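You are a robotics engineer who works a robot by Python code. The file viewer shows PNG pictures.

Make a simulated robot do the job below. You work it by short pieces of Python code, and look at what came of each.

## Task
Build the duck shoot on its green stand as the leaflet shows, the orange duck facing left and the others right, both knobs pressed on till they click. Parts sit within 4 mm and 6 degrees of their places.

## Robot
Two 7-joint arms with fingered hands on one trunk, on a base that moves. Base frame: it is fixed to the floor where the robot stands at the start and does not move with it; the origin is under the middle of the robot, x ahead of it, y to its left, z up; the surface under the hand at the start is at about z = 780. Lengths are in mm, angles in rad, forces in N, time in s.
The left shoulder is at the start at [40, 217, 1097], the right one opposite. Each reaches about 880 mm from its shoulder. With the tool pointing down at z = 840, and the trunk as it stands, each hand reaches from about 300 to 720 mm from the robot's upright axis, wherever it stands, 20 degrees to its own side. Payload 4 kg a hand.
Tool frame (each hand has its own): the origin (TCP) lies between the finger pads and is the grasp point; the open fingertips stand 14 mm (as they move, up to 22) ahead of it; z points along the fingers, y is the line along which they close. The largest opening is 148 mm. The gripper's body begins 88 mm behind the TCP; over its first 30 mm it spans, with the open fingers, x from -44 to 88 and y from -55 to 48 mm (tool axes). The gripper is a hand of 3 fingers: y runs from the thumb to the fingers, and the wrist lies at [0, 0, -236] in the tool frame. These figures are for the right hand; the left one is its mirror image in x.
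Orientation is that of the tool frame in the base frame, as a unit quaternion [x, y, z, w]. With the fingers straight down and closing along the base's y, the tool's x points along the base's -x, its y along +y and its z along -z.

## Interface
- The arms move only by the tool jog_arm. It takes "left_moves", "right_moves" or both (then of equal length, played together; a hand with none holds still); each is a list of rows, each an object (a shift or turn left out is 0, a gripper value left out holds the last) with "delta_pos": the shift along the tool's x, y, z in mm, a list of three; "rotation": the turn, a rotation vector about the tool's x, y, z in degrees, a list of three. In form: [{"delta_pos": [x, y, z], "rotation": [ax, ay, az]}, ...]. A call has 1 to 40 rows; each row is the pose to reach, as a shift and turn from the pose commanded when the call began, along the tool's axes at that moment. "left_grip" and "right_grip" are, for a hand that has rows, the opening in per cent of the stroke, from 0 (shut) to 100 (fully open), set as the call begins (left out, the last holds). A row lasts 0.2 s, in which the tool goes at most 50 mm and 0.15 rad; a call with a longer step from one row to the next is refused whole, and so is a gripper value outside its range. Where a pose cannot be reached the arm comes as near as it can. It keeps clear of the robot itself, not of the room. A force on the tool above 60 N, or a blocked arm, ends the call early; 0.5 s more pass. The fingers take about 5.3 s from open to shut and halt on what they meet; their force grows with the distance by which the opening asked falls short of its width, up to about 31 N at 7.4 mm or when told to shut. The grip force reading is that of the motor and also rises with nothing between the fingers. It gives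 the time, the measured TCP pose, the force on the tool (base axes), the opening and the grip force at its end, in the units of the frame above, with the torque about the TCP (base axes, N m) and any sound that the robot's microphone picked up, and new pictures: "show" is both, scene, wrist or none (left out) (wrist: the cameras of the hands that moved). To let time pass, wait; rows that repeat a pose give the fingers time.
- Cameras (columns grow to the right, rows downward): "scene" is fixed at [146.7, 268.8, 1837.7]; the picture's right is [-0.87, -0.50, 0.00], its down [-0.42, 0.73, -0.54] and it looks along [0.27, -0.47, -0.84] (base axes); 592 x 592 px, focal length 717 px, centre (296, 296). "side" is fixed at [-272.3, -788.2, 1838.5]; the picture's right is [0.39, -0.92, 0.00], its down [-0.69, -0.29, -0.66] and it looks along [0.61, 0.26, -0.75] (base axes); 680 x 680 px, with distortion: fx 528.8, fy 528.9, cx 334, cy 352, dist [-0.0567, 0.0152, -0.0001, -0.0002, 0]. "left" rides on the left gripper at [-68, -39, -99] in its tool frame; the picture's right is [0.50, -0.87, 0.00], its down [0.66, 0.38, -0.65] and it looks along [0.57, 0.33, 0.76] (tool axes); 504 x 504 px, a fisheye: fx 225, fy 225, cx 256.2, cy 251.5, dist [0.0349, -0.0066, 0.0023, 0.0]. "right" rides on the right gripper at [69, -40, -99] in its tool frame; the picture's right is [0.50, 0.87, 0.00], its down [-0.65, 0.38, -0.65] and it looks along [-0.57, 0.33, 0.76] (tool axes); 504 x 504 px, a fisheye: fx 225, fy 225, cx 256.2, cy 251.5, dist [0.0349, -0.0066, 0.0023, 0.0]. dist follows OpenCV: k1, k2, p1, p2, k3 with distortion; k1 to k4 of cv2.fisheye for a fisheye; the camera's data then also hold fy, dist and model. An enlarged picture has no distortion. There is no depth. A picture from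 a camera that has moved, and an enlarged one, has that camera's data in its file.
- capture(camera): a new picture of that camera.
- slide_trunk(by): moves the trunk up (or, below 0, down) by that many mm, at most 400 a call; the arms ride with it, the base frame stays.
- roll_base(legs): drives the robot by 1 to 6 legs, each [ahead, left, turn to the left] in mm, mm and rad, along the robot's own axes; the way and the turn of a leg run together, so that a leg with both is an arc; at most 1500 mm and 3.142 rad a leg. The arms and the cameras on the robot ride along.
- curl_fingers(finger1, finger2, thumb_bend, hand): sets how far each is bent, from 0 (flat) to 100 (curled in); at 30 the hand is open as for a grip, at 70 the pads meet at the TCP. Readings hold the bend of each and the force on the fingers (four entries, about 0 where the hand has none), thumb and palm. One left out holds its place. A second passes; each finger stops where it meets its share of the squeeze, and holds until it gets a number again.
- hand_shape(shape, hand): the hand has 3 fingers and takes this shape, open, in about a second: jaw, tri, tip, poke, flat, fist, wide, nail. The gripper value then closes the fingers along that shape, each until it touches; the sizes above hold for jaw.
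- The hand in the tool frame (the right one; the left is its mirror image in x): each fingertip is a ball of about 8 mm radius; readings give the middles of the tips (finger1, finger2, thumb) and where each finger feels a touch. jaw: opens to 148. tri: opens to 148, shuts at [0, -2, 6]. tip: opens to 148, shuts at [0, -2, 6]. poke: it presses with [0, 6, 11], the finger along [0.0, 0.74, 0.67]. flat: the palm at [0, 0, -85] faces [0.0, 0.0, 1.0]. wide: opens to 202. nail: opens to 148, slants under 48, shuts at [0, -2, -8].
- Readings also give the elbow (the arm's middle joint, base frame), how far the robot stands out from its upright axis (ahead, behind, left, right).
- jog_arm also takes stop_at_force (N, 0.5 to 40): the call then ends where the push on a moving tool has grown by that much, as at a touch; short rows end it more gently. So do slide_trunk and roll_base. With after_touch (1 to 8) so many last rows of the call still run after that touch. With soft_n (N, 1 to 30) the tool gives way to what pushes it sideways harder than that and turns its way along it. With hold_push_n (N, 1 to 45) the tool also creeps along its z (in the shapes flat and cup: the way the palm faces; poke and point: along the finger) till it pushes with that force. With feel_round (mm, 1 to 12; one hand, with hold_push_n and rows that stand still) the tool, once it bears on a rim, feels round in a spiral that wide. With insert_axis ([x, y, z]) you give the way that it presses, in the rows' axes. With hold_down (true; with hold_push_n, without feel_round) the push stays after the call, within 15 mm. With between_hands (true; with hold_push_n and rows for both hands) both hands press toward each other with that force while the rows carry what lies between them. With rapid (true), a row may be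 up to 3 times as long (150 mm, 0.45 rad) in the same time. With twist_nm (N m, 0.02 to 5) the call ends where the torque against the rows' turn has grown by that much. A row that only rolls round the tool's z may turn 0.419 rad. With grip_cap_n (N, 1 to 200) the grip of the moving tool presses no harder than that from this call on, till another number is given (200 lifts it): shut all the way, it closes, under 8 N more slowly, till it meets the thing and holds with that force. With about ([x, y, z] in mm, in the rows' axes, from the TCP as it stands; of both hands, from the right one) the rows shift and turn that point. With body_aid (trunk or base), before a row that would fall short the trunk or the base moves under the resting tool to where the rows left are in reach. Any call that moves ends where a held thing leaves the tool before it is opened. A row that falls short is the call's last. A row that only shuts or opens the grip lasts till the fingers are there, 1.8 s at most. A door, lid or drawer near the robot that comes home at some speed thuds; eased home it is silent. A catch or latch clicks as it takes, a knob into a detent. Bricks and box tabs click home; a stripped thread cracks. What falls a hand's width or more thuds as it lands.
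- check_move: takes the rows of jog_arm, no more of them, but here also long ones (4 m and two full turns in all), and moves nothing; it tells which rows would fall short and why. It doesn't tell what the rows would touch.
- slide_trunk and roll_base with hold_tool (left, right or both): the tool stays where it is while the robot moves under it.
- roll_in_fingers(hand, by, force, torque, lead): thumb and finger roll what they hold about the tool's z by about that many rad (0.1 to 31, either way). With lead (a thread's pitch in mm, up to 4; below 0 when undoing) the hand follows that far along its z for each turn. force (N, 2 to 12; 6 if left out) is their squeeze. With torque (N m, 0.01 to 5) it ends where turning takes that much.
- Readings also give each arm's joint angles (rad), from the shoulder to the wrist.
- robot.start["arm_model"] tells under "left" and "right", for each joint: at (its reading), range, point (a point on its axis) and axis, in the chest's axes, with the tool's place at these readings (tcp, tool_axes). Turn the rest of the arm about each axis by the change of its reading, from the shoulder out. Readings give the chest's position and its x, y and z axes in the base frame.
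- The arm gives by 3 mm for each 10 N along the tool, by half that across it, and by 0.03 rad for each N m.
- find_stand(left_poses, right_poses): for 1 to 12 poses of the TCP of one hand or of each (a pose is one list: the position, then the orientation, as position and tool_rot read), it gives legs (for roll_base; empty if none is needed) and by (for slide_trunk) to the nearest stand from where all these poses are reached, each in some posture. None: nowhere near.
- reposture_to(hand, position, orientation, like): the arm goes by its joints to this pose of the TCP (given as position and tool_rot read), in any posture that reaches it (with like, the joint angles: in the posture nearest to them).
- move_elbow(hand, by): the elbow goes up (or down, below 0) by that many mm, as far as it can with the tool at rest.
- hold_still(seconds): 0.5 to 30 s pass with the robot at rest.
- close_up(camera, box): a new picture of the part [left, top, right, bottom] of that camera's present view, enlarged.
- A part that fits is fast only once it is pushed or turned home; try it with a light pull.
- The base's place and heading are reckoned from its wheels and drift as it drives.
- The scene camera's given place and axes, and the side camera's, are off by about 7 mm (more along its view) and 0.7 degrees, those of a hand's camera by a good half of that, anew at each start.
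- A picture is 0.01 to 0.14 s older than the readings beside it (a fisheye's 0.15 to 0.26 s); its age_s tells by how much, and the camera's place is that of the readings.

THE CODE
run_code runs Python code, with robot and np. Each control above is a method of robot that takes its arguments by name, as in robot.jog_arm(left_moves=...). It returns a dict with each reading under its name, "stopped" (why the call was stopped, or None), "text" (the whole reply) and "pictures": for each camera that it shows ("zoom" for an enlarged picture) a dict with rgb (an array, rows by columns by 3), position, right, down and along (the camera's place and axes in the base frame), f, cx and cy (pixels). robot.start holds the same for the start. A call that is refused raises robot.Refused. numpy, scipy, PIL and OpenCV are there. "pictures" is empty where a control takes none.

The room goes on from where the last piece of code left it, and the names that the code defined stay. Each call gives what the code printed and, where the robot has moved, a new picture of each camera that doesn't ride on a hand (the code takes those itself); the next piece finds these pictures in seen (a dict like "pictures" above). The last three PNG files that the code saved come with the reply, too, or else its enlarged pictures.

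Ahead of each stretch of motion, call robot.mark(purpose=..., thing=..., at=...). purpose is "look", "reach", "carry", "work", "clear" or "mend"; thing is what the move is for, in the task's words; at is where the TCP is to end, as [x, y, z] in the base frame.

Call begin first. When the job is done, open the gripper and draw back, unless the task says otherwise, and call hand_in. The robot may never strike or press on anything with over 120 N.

Request:
begin()

```text
The code runs in /workdir/runs/start0.
clock: 0.0
left_position: [488.5, 56.8, 1100.5]
left_tool_rot: [-0.002, 1.0, 0.002, -0.001]
left_ft_force: [0.3, -0.1, -0.3]
left_wrist_torque: [-0.01, -0.02, 0.02]
left_gripper_width: 148.0
left_grip_force: 0.1
left_shape: jaw
left_bend: [30.0, 30.0, 30.0]
left_finger forces: [0.0, 0.0, 0.0, 0.0, 0.0, 0.1]
left_fingertips: [[-70.8, 40.8, 6.4], [70.7, 41.1, 5.0], [-0.3, -82.1, 6.0]]
left_joint angles: [2.149, 0.297, -1.703, 1.428, -1.742, 2.086, -1.152]
left_elbow: [340.7, 293.1, 1290.9]
right_position: [374.3, -341.5, 1135.2]
right_tool_rot: [-0.001, 1.0, 0.001, -0.001]
right_ft_force: [0.4, -0.7, 0.4]
right_wrist_torque: [-0.03, 0.0, 0.02]
right_gripper_width: 148.0
right_grip_force: 0.2
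right_shape: jaw
right_bend: [30.0, 30.0, 30.0]
right_finger forces: [0.0, 0.0, 0.0, 0.0, 0.0, 0.1]
right_fingertips: [[71.2, 40.4, 5.9], [-70.8, 41.0, 5.9], [0.5, -82.4, 6.2]]
right_joint angles: [-0.103, 2.557, 0.218, 1.819, -1.101, 1.653, 1.396]
right_elbow: [100.1, -412.4, 1401.7]
trunk travel left (down, up): [-267.0, 238.0]
robot x, y, heading: [-2.5, -1.1, 0.003]
stands out: [582.0, 276.0, 363.0, 489.0]
chest position: [3.8, -0.8, 1096.6]
chest axes: [[1.0, 0.0, -0.0038], [0.0, 1.0, 0.001], [0.0038, -0.001, 1.0]]
at 0 s; pictures: scene, side
```

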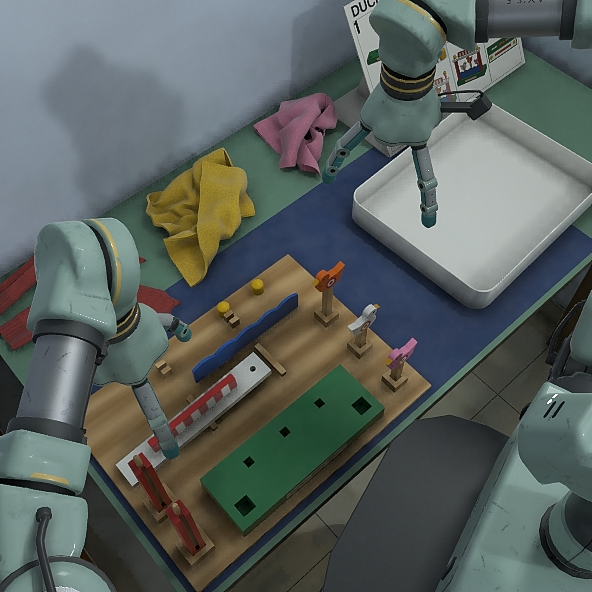

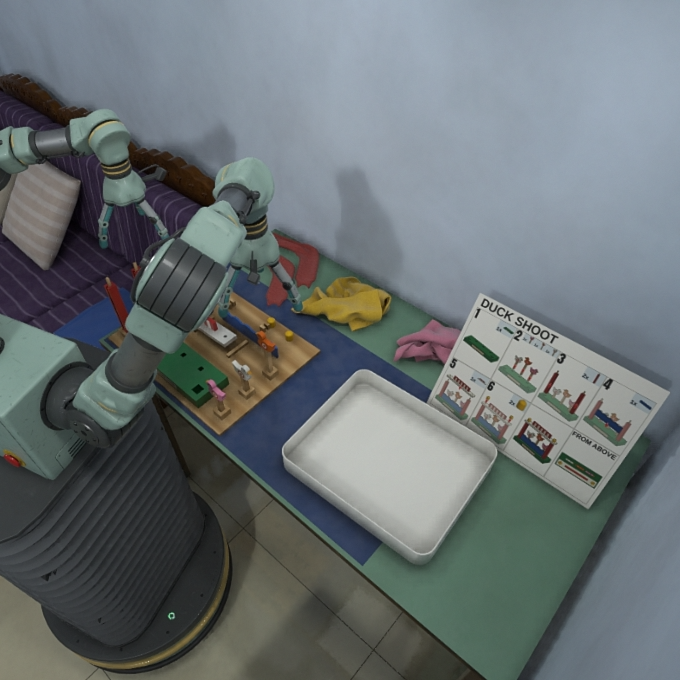

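```python
from PIL import Image
import cv2, json
print(robot.start.keys())
def save(p,name): Image.fromarray(p['rgb']).save(name)
def zoom(cam,box,name):
    r=robot.close_up(camera=cam,box=box); p=r['pictures']['zoom']; save(p,name); return p
p=zoom('side',[420,280,680,520],'a.png')
print({k:v for k,v in p.items() if k!='rgb'},p['rgb'].shape)
p=zoom('side',[445,300,565,420],'b.png')
p=zoom('side',[535,345,665,475],'c.png')
```

```text
dict_keys(['stopped', 'text', 'clock', 'left_position', 'left_tool_rot', 'left_ft_force', 'left_wrist_torque', 'left_gripper_width', 'left_grip_force', 'left_shape', 'left_bend', 'left_finger forces', 'left_fingertips', 'left_joint angles', 'left_elbow', 'right_position', 'right_tool_rot', 'right_ft_force', 'right_wrist_torque', 'right_gripper_width', 'right_grip_force', 'right_shape', 'right_bend', 'right_finger forces', 'right_fingertips', 'right_joint angles', 'right_elbow', 'trunk travel left (down, up)', 'robot x, y, heading', 'stands out', 'chest position', 'chest axes', 'pictures', 'arm_model'])
{'position': array([-272.3, -788.2, 1838.5]), 'right': array([ 0.3898, -0.9209,  0.    ]), 'down': array([-0.6916, -0.2927, -0.6603]), 'along': array([ 0.6081,  0.2574, -0.751 ]), 'f': 1333.8, 'cx': -217.5, 'cy': 215.0, 'age_s': 0.05} (680, 680, 3)
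at 0 s; pictures: a.png, b.png, c.png
```

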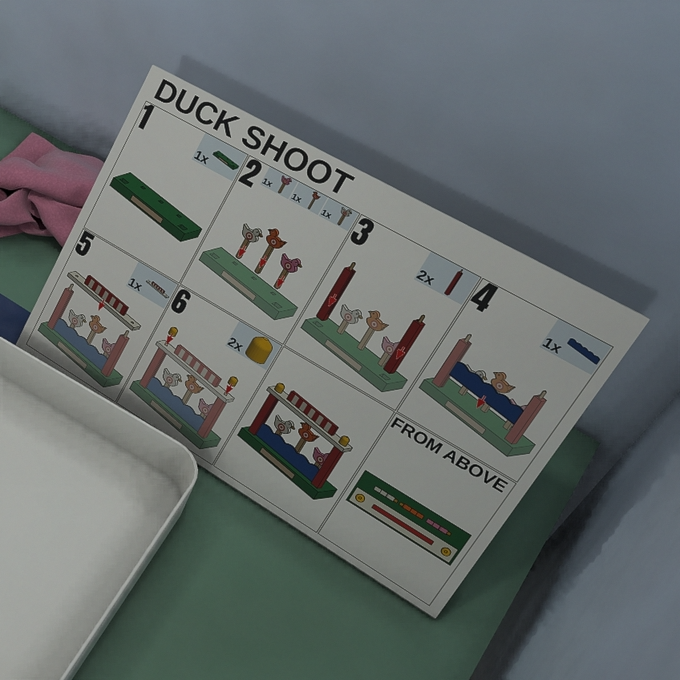

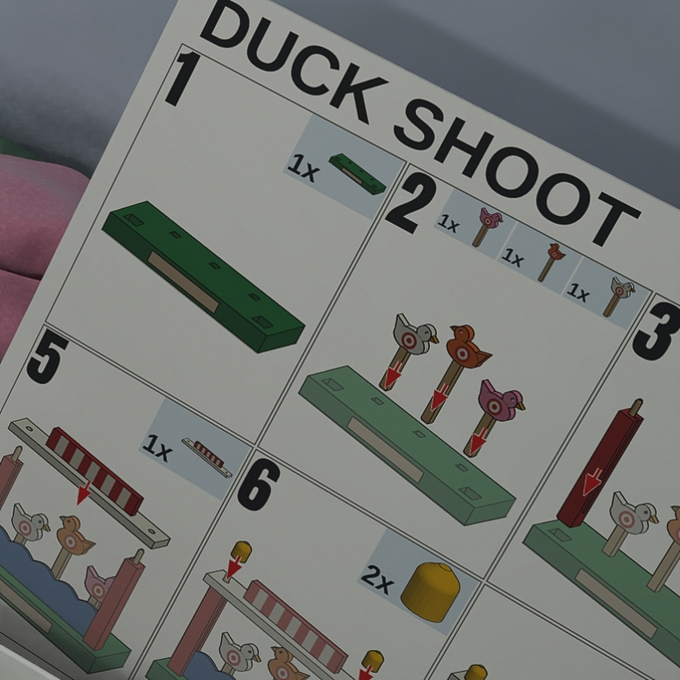

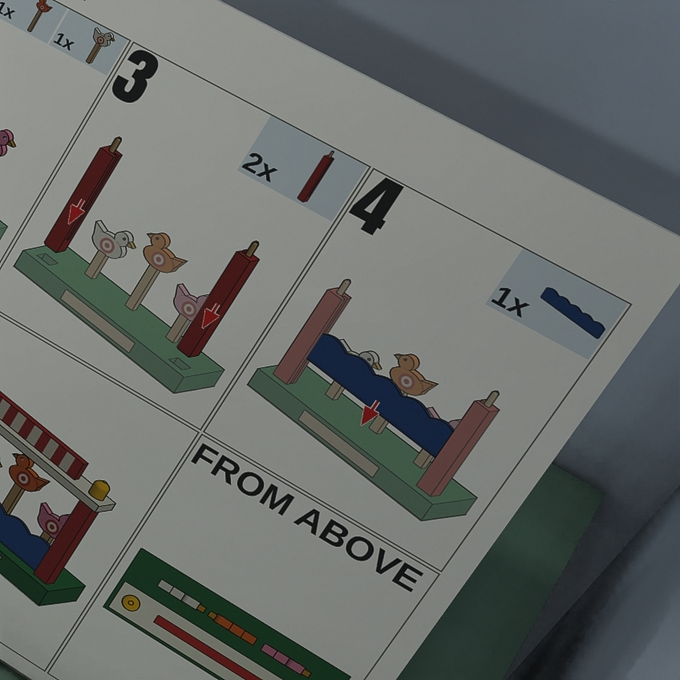

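```python
def zoomb(cam,box,name,g=1.5):
    r=robot.close_up(camera=cam,box=box); p=r['pictures']['zoom']
    im=np.clip(255*(p['rgb']/255.)**(1/g),0,255).astype(np.uint8); Image.fromarray(im).save(name); return p
p=zoomb('side',[428,360,518,450],'a.png')
p=zoomb('side',[505,408,573,476],'b.png')
p=zoomb('side',[548,430,616,498],'c.png')
```

```text
at 0 s; pictures: a.png, b.png, c.png
```

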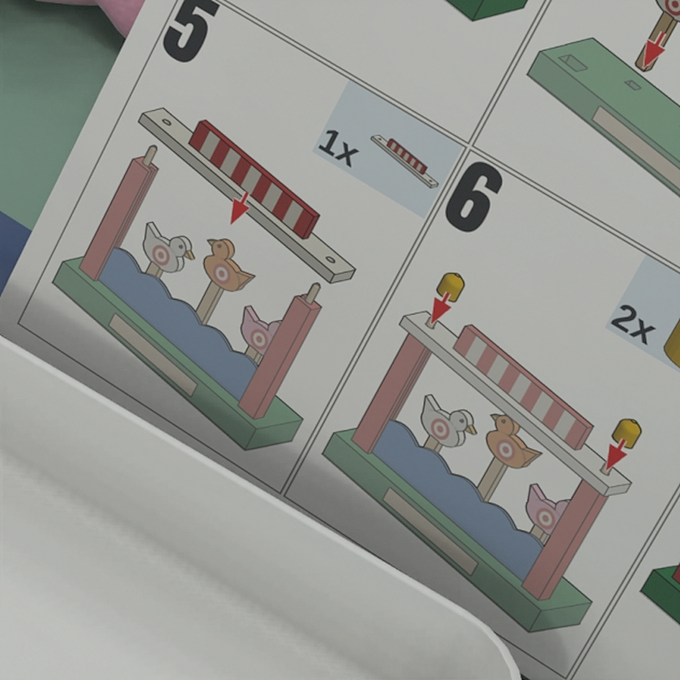

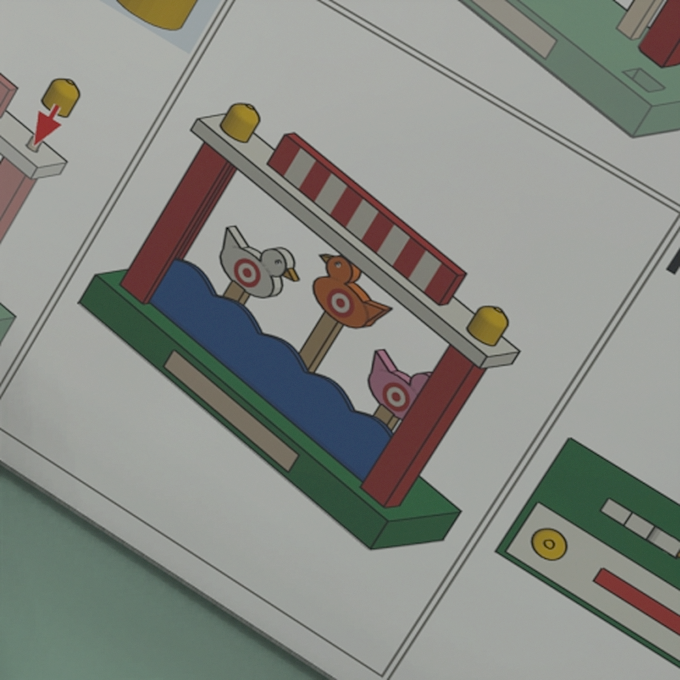

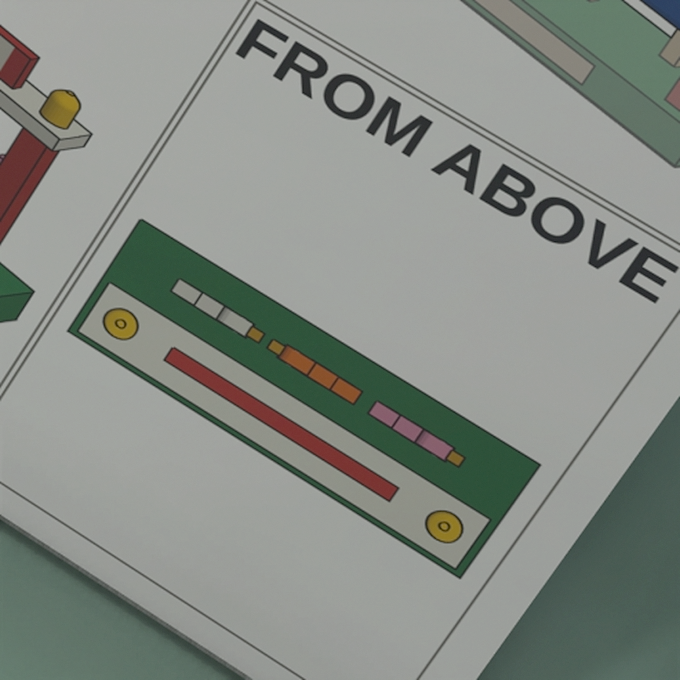

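```python
pA=zoomb('scene',[80,230,440,590],'a.png')
pB=zoomb('scene',[295,255,435,395],'b.png')
pC=zoomb('side',[90,230,330,470],'c.png')
```

```text
at 0 s; pictures: a.png, b.png, c.png
```

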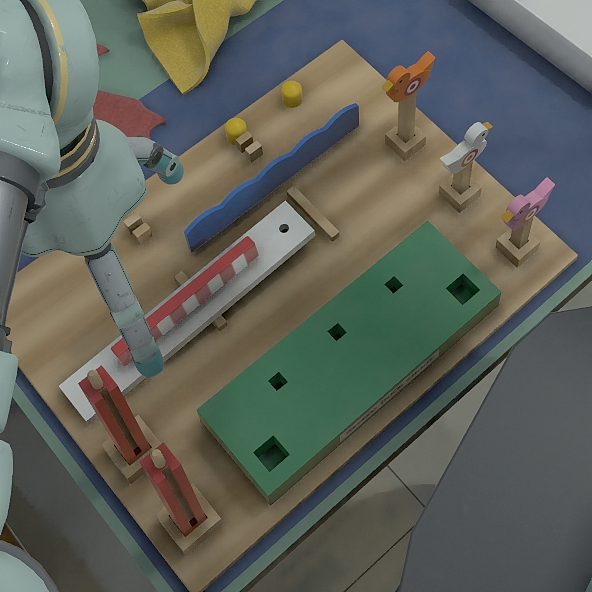

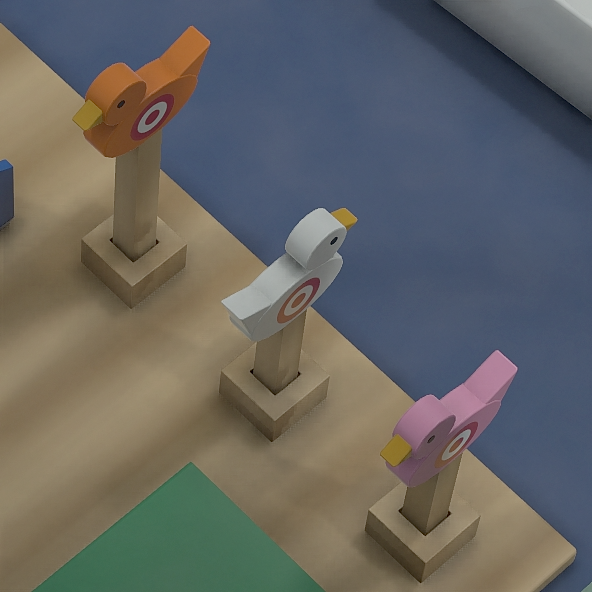

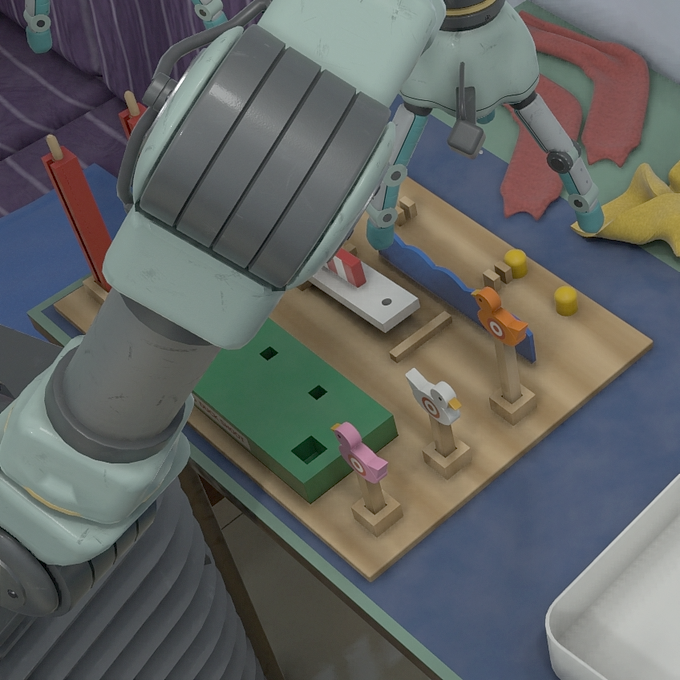

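```python
pD=zoomb('scene',[180,265,310,395],'a.png')
pE=zoomb('scene',[105,435,235,565],'b.png')
pF=zoomb('side',[200,290,300,390],'c.png')
```

```text
at 0 s; pictures: a.png, b.png, c.png
```

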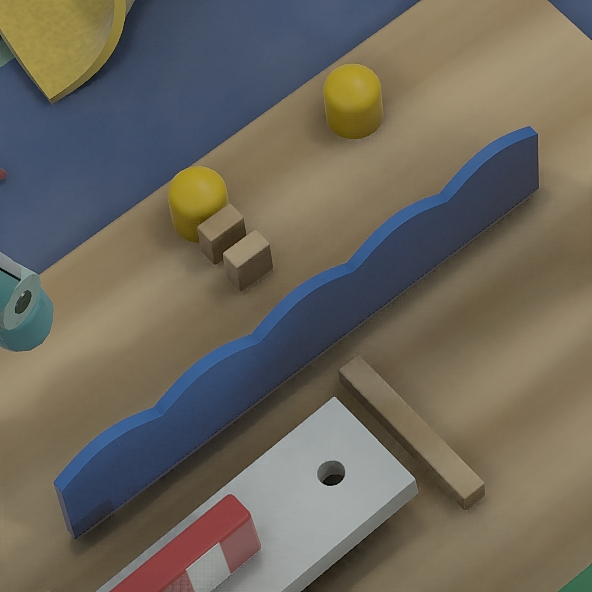

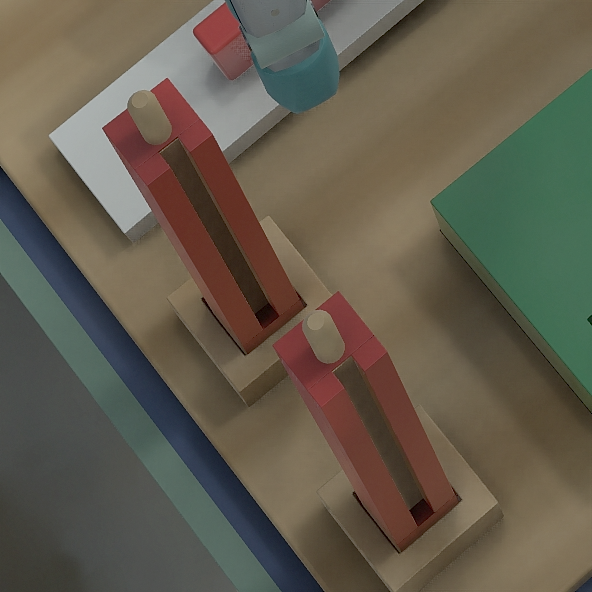

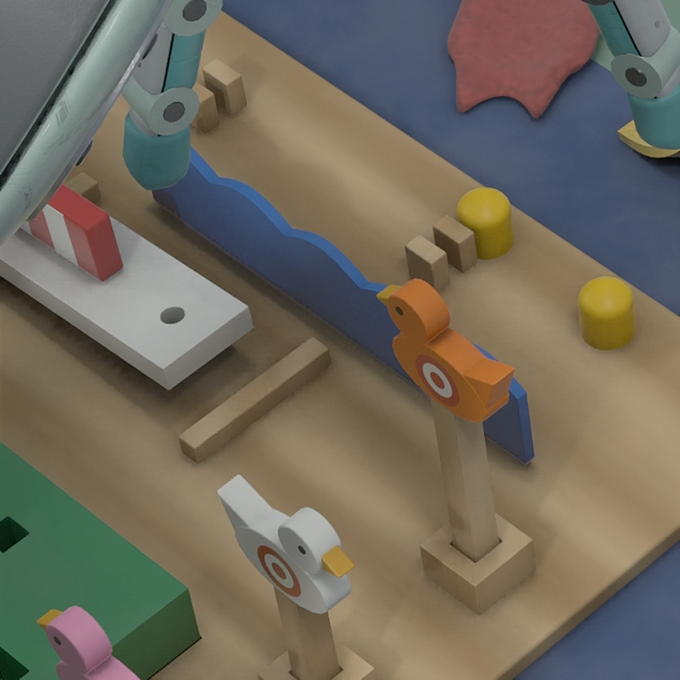

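```python
def cap(cam,name=None,g=1.4):
    r=robot.capture(camera=cam); p=r['pictures'][cam]
    if name:
        im=np.clip(255*(p['rgb']/255.)**(1/g),0,255).astype(np.uint8); Image.fromarray(im).save(name)
    return p
L0=cap('left','a.png'); R0=cap('right','b.png')
print({k:v for k,v in L0.items() if k!='rgb'})
print({k:v for k,v in R0.items() if k!='rgb'})
print(robot.start['arm_model'])
for k in ['scene','side']: print({k:v for k,v in robot.start['pictures'][k].items() if k!='rgb'})
```

```text
{'position': array([ 555.5,   17.6, 1199. ]), 'right': array([-0.5003, -0.8659, -0.0011]), 'down': array([-0.6549,  0.3775,  0.6546]), 'along': array([-0.5664,  0.3282, -0.7559]), 'f': 225.0, 'cx': 256.2, 'cy': 251.5, 'fy': 225.0, 'dist': array([ 0.0349, -0.0066,  0.0023,  0.    ]), 'model': 'fisheye', 'age_s': 0.231}
{'position': array([ 306.5, -381.8, 1236.3]), 'right': array([-0.5   ,  0.866 ,  0.0013]), 'down': array([0.6559, 0.3777, 0.6536]), 'along': array([ 0.5655,  0.3276, -0.7568]), 'f': 225.0, 'cx': 256.2, 'cy': 251.5, 'fy': 225.0, 'dist': array([ 0.0349, -0.0066,  0.0023,  0.    ]), 'model': 'fisheye', 'age_s': 0.201}
{'left': {'at': [2.14815, 0.29653, -1.70396, 1.42838, -1.74271, 2.08584, -1.15157], 'range': [[-1.15192, 2.96706], [-0.40143, 2.56563], [-2.56563, 2.56563], [0.03491, 2.51327], [-2.86234, 2.86234], [-2.86234, 2.86234], [-3.00197, 3.00197]], 'point': [[35.8, 147.5, 0.8], [35.8, 217.7, 0.7], [123.4, 249.7, 58.2], [337.2, 296.1, 193.9], [397.5, 229.2, 220.2], [477.8, 59.8, 243.4], [478.2, 59.7, 188.5]], 'axis': [[0.0, -1.0, 0.001], [-0.549, 0.0008, 0.8358], [-0.7993, -0.2928, -0.5248], [0.5117, 0.1261, -0.8498], [-0.4253, 0.8967, -0.123], [0.3484, 0.7918, 0.5016], [-0.0066, 0.0011, 1.0]], 'slides': [False, False, False, False, False, False, False], 'tcp':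 [479.4, 59.5, 7.8], 'tool_axes': [[-1.0, -0.0009, -0.0066], [-0.0009, 1.0, -0.0011], [0.0066, -0.0011, -1.0]]}, 'right': {'at': [-0.10367, 2.55743, 0.21869, 1.81916, -1.10095, 1.65213, 1.39557], 'range': [[-1.15192, 2.96706], [-0.40143, 2.56563], [-2.56563, 2.56563], [0.03491, 2.51327], [-2.86234, 2.86234], [-2.86234, 2.86234], [-3.00197, 3.00197]], 'point': [[35.8, -145.3, 1.1], [35.8, -215.5, 1.2], [45.0, -275.8, 92.2], [95.8, -411.1, 305.2], [188.4, -398.2, 313.2], [364.5, -339.5, 278.6], [364.9, -339.5, 223.6]], 'axis': [[0.0, -1.0, 0.001], [-0.995, 0.0001, 0.0998], [0.0832, -0.5506, 0.8306], [-0.1622, 0.8149, 0.5564], [0.9326, 0.3108, -0.1834], [0.1539, 0.8527, -0.4993], [0.0064, -0.0001, -1.0]], 'slides': [False, False, False, False, False, False, False], 'tcp': [366.0, -339.5, 42.9], 'tool_axes': [[-1.0, -0.0003, -0.0064], [-0.0003, 1.0, -0.0001], [0.0064, -0.0001, -1.0]]}}
{'position': array([ 146.7,  268.8, 1837.7]), 'right': array([-0.8659, -0.5002,  0.    ]), 'down': array([-0.4209,  0.7286, -0.5404]), 'along': array([ 0.2703, -0.4679, -0.8414]), 'f': 717.3, 'cx': 296.0, 'cy': 296.0, 'age_s': 0.074}
{'position': array([-272.3, -788.2, 1838.5]), 'right': array([ 0.3898, -0.9209,  0.    ]), 'down': array([-0.6916, -0.2927, -0.6603]), 'along': array([ 0.6081,  0.2574, -0.751 ]), 'f': 528.8, 'cx': 334.0, 'cy': 352.0, 'fy': 528.9, 'dist': array([-0.0567,  0.0152, -0.0001, -0.0002,  0.    ]), 'model': 'radial', 'age_s': 0.05}
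at 0 s; pictures: a.png, b.png
```

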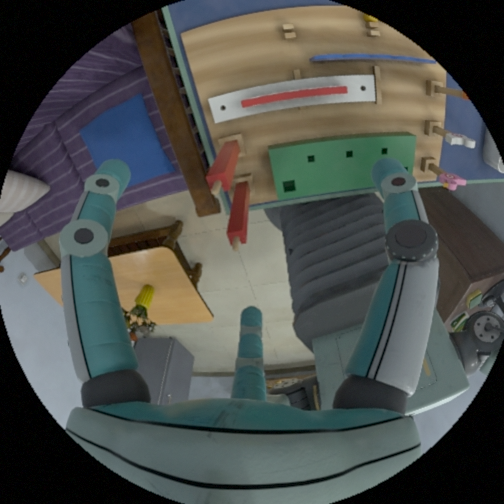

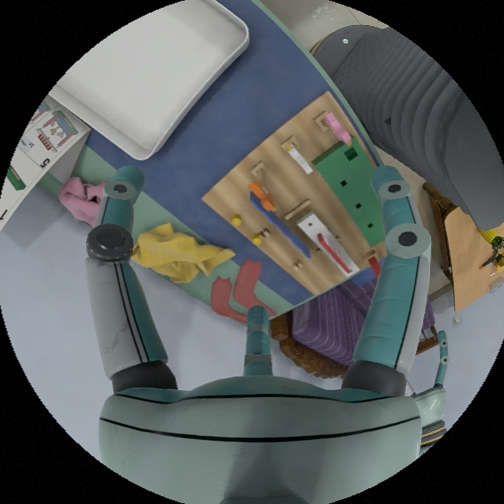

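```python
from scipy.spatial.transform import Rotation as Rot
from scipy.optimize import least_squares
np.set_printoptions(precision=2,suppress=True,linewidth=160)
def camR(p): return np.array([p['right'],p['down'],p['along']],float).T
def ray_c(p,u,v):
    m=p.get('model'); fx=p['f']; fy=p.get('fy',fx)
    K=np.array([[fx,0,p['cx']],[0,fy,p['cy']],[0,0,1.]])
    pt=np.array([[[u,v]]],float)
    if m=='fisheye': x=cv2.fisheye.undistortPoints(pt,K,np.array(p['dist'],float))[0,0]
    elif m=='radial': x=cv2.undistortPoints(pt,K,np.array(p['dist'],float))[0,0]
    else: x=[(u-p['cx'])/fx,(v-p['cy'])/fy]
    d=np.array([x[0],x[1],1.]); return d/np.linalg.norm(d)
def ray0(p,u,v): return np.array(p['position'],float),camR(p)@ray_c(p,u,v)
def atz0(p,u,v,z):
    o,d=ray0(p,u,v); return o+d*(z-o[2])/d[2]
def info(p): return {k:v for k,v in p.items() if k!='rgb'}
LA=zoomb('left',[260,90,430,260],'a.png'); print(info(LA))
LB=zoomb('left',[400,60,504,200],'b.png'); print(info(LB))
RA=zoomb('right',[200,90,400,290],'c.png'); print(info(RA))
for n,(u,v) in dict(hL=(271,453),hR=(463,289),d1=(278,380),d2=(337,331),d3=(394,284)).items(): print(n,atz0(pA,u,v,810))
for n,(u,v) in dict(c1=(343,40),c2=(577,256),knob1=(292,97),knob2=(236,133),orange=(406,147),pink=(518,252),post1=(133,455),post2=(189,525)).items(): print(n,atz0(pA,u,v,790))
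```

```text
{'position': array([ 555.5,   17.6, 1199. ]), 'right': array([-0.5 , -0.87, -0.  ]), 'down': array([-0.65,  0.38,  0.65]), 'along': array([-0.57,  0.33, -0.76]), 'f': 426.7, 'cx': -7.3, 'cy': 479.4, 'age_s': 0.231}
{'position': array([ 555.5,   17.6, 1199. ]), 'right': array([-0.5 , -0.87, -0.  ]), 'down': array([-0.65,  0.38,  0.65]), 'along': array([-0.57,  0.33, -0.76]), 'f': 268.4, 'cx': -71.8, 'cy': 575.5, 'age_s': 0.231}
{'position': array([ 306.5, -381.8, 1236.3]), 'right': array([-0.5 ,  0.87,  0.  ]), 'down': array([0.66, 0.38, 0.65]), 'along': array([ 0.57,  0.33, -0.76]), 'f': 416.1, 'cx': 127.4, 'cy': 421.6, 'age_s': 0.201}
hL [361.85  43.14 810.  ]
hR [ 287.68 -178.41  810.  ]
d1 [391.55 -15.82 810.  ]
d2 [369.24 -82.82 810.  ]
d3 [ 346.48 -150.34  810.  ]
c1 [ 539.51 -384.43  790.  ]
c2 [ 209.93 -273.91  790.  ]
knob1 [ 548.67 -292.81  790.  ]
knob2 [ 575.62 -225.45  790.  ]
orange [ 414.13 -299.13  790.  ]
pink [ 261.72 -248.96  790.  ]
post1 [471.2  101.55 790.  ]
post2 [394.04 126.53 790.  ]
at 0 s; pictures: a.png, b.png, c.png
```

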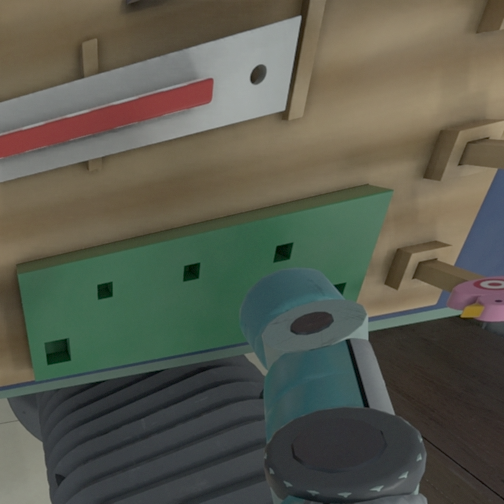

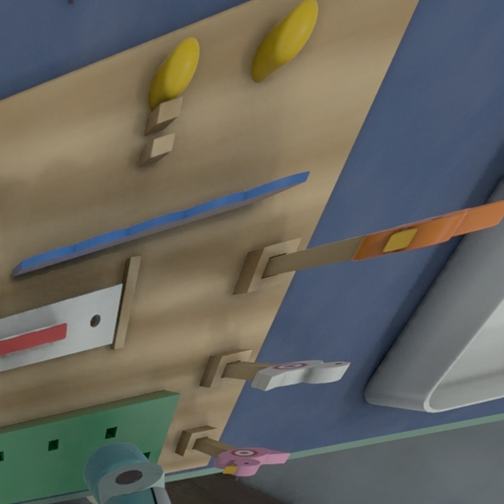

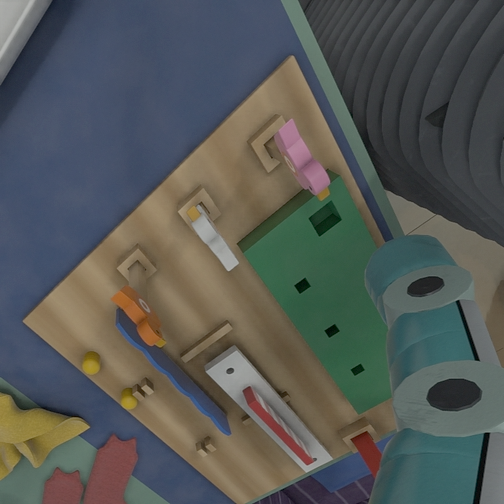

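```python
IM={}
state={'r':robot.start}
def Z(cam,box,key,name=None,g=1.5):
    r=robot.close_up(camera=cam,box=[int(round(b)) for b in box]); p=dict(r['pictures']['zoom']); p['cam']=cam
    s=state['r']
    for h in ('left','right'):
        p[h+'_tcp']=(np.array(s[h+'_position'],float),np.array(s[h+'_tool_rot'],float)); p[h+'_tips']=np.array(s[h+'_fingertips'],float)
    IM[key]=p
    if name:
        im=np.clip(255*(p['rgb']/255.)**(1/g),0,255).astype(np.uint8); Image.fromarray(im).save(name)
    return p
Z('scene',[195,440,295,540],'s1','a.png'); Z('scene',[295,350,395,450],'s2','b.png'); Z('side',[150,335,260,445],'d1','c.png')
r=robot.capture(camera='scene'); print(r.keys()); print(robot.start['left_tool_rot'],robot.start['left_position'])
```

```text
dict_keys(['stopped', 'text', 'taken', 'pictures'])
[-0.002, 1.0, 0.002, -0.001] [488.5, 56.8, 1100.5]
at 0 s; pictures: a.png, b.png, c.png
```

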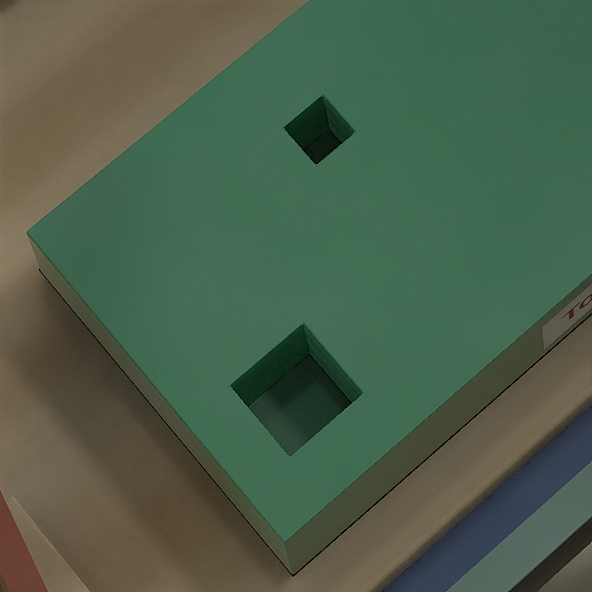

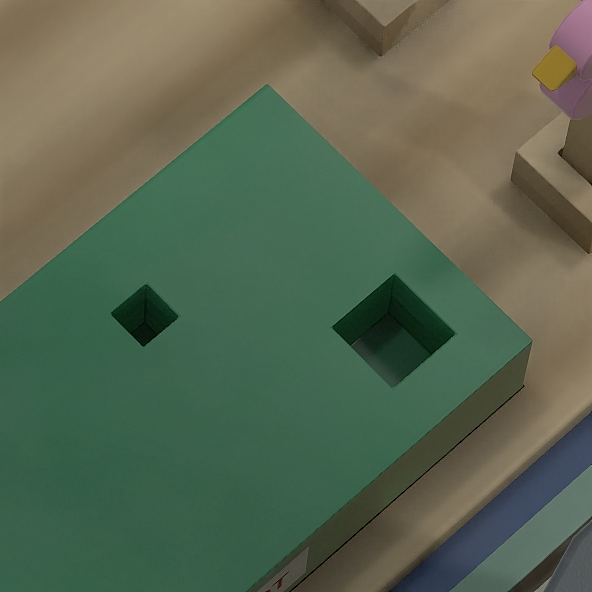

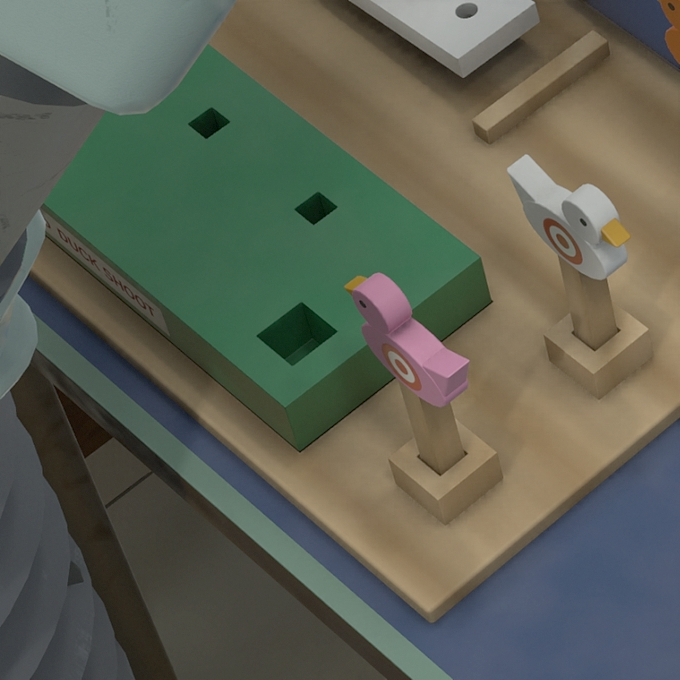

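```python
Z('right',[285,88,375,178],'r1','a.png'); Z('right',[305,160,395,250],'r2','b.png'); Z('right',[198,160,318,280],'r3','c.png')
```

```text
at 0 s; pictures: a.png, b.png, c.png
```

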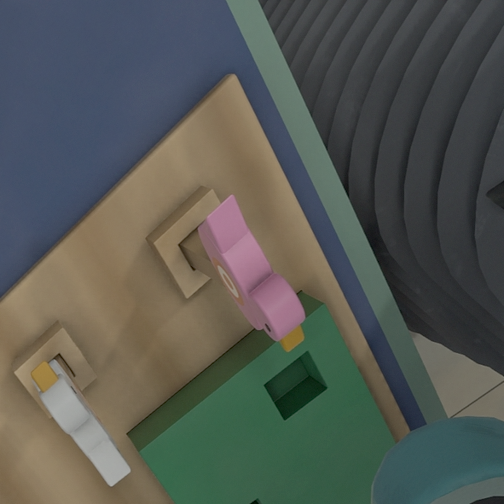

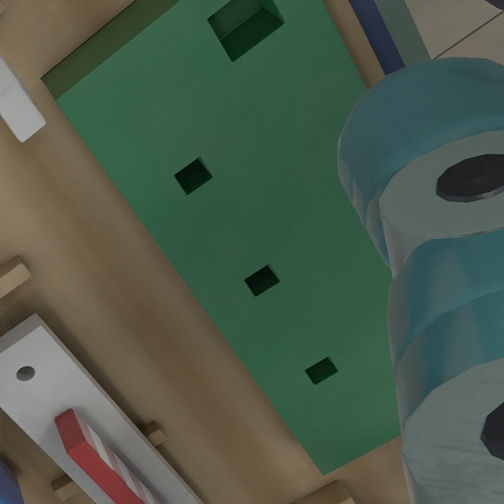

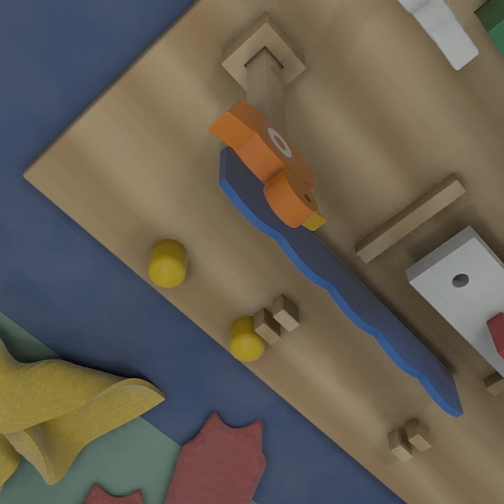

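```python
Z('left',[262,120,362,220],'l1','a.png'); Z('left',[335,65,435,165],'l2','b.png'); Z('left',[165,90,325,250],'l3','c.png')
```

```text
at 0 s; pictures: a.png, b.png, c.png
```

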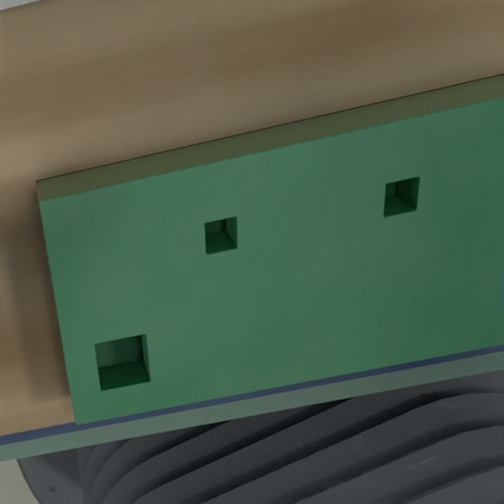

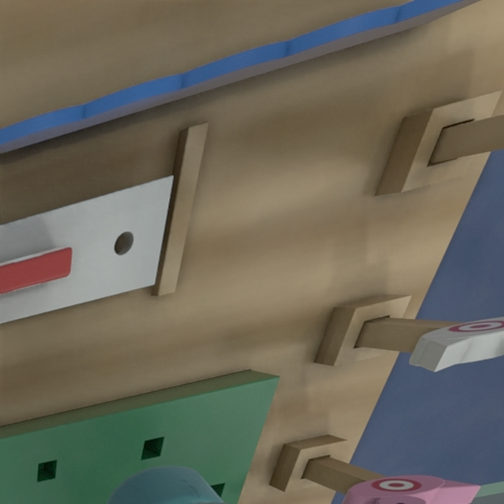

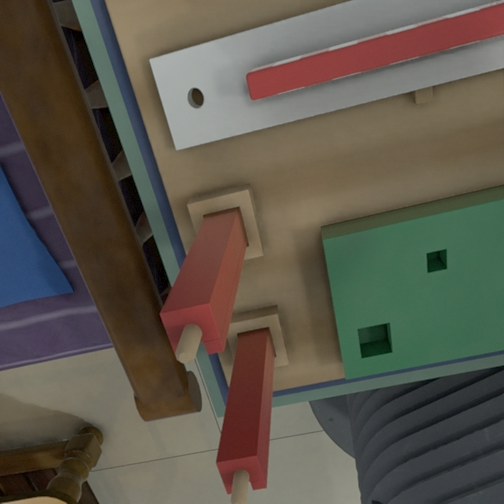

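```python
Z('scene',[295,255,395,355],'s3','a.png'); Z('scene',[335,298,435,398],'s4','b.png'); Z('side',[220,305,330,415],'d2','c.png')
```

```text
at 0 s; pictures: a.png, b.png, c.png
```

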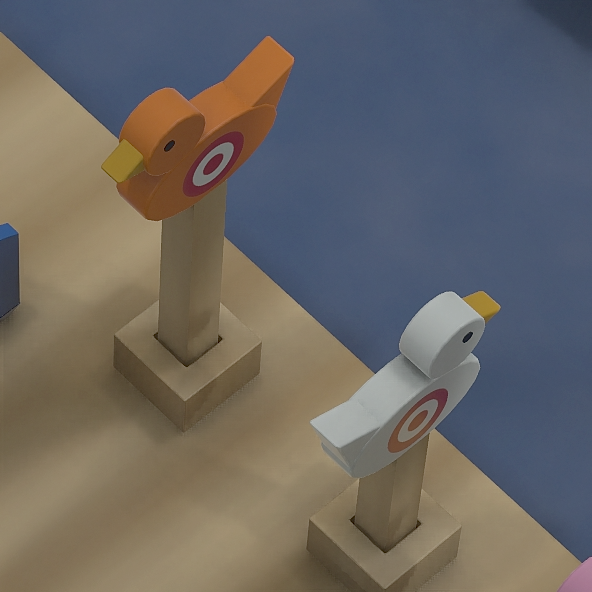

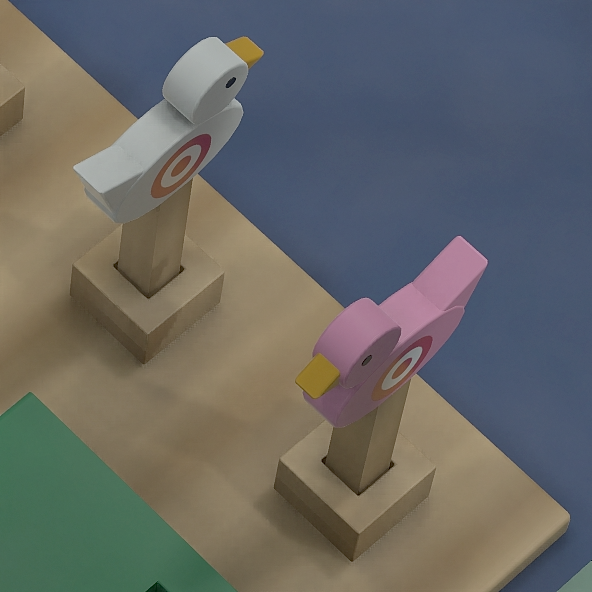

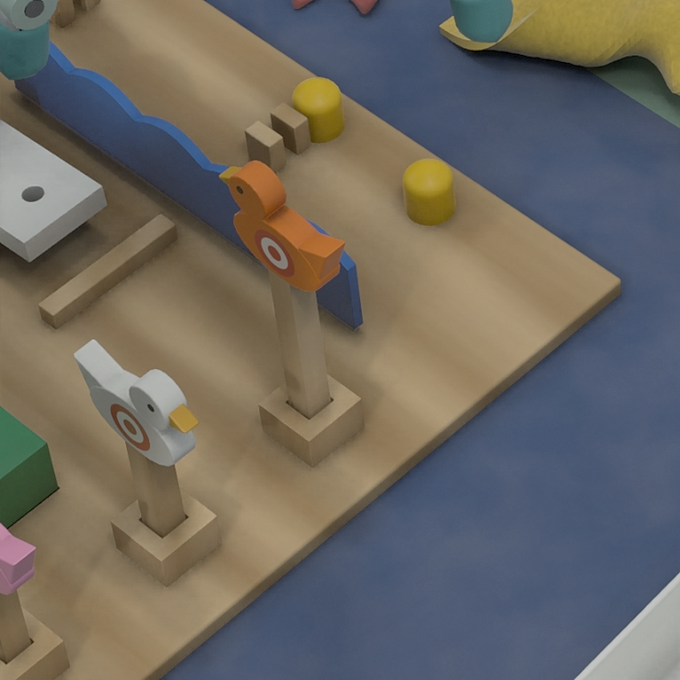

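```python
Z('scene',[108,438,208,538],'s5','a.png'); Z('scene',[140,485,240,585],'s6','b.png'); Z('side',[70,250,180,360],'d3','c.png')
```

```text
at 0 s; pictures: a.png, b.png, c.png
```

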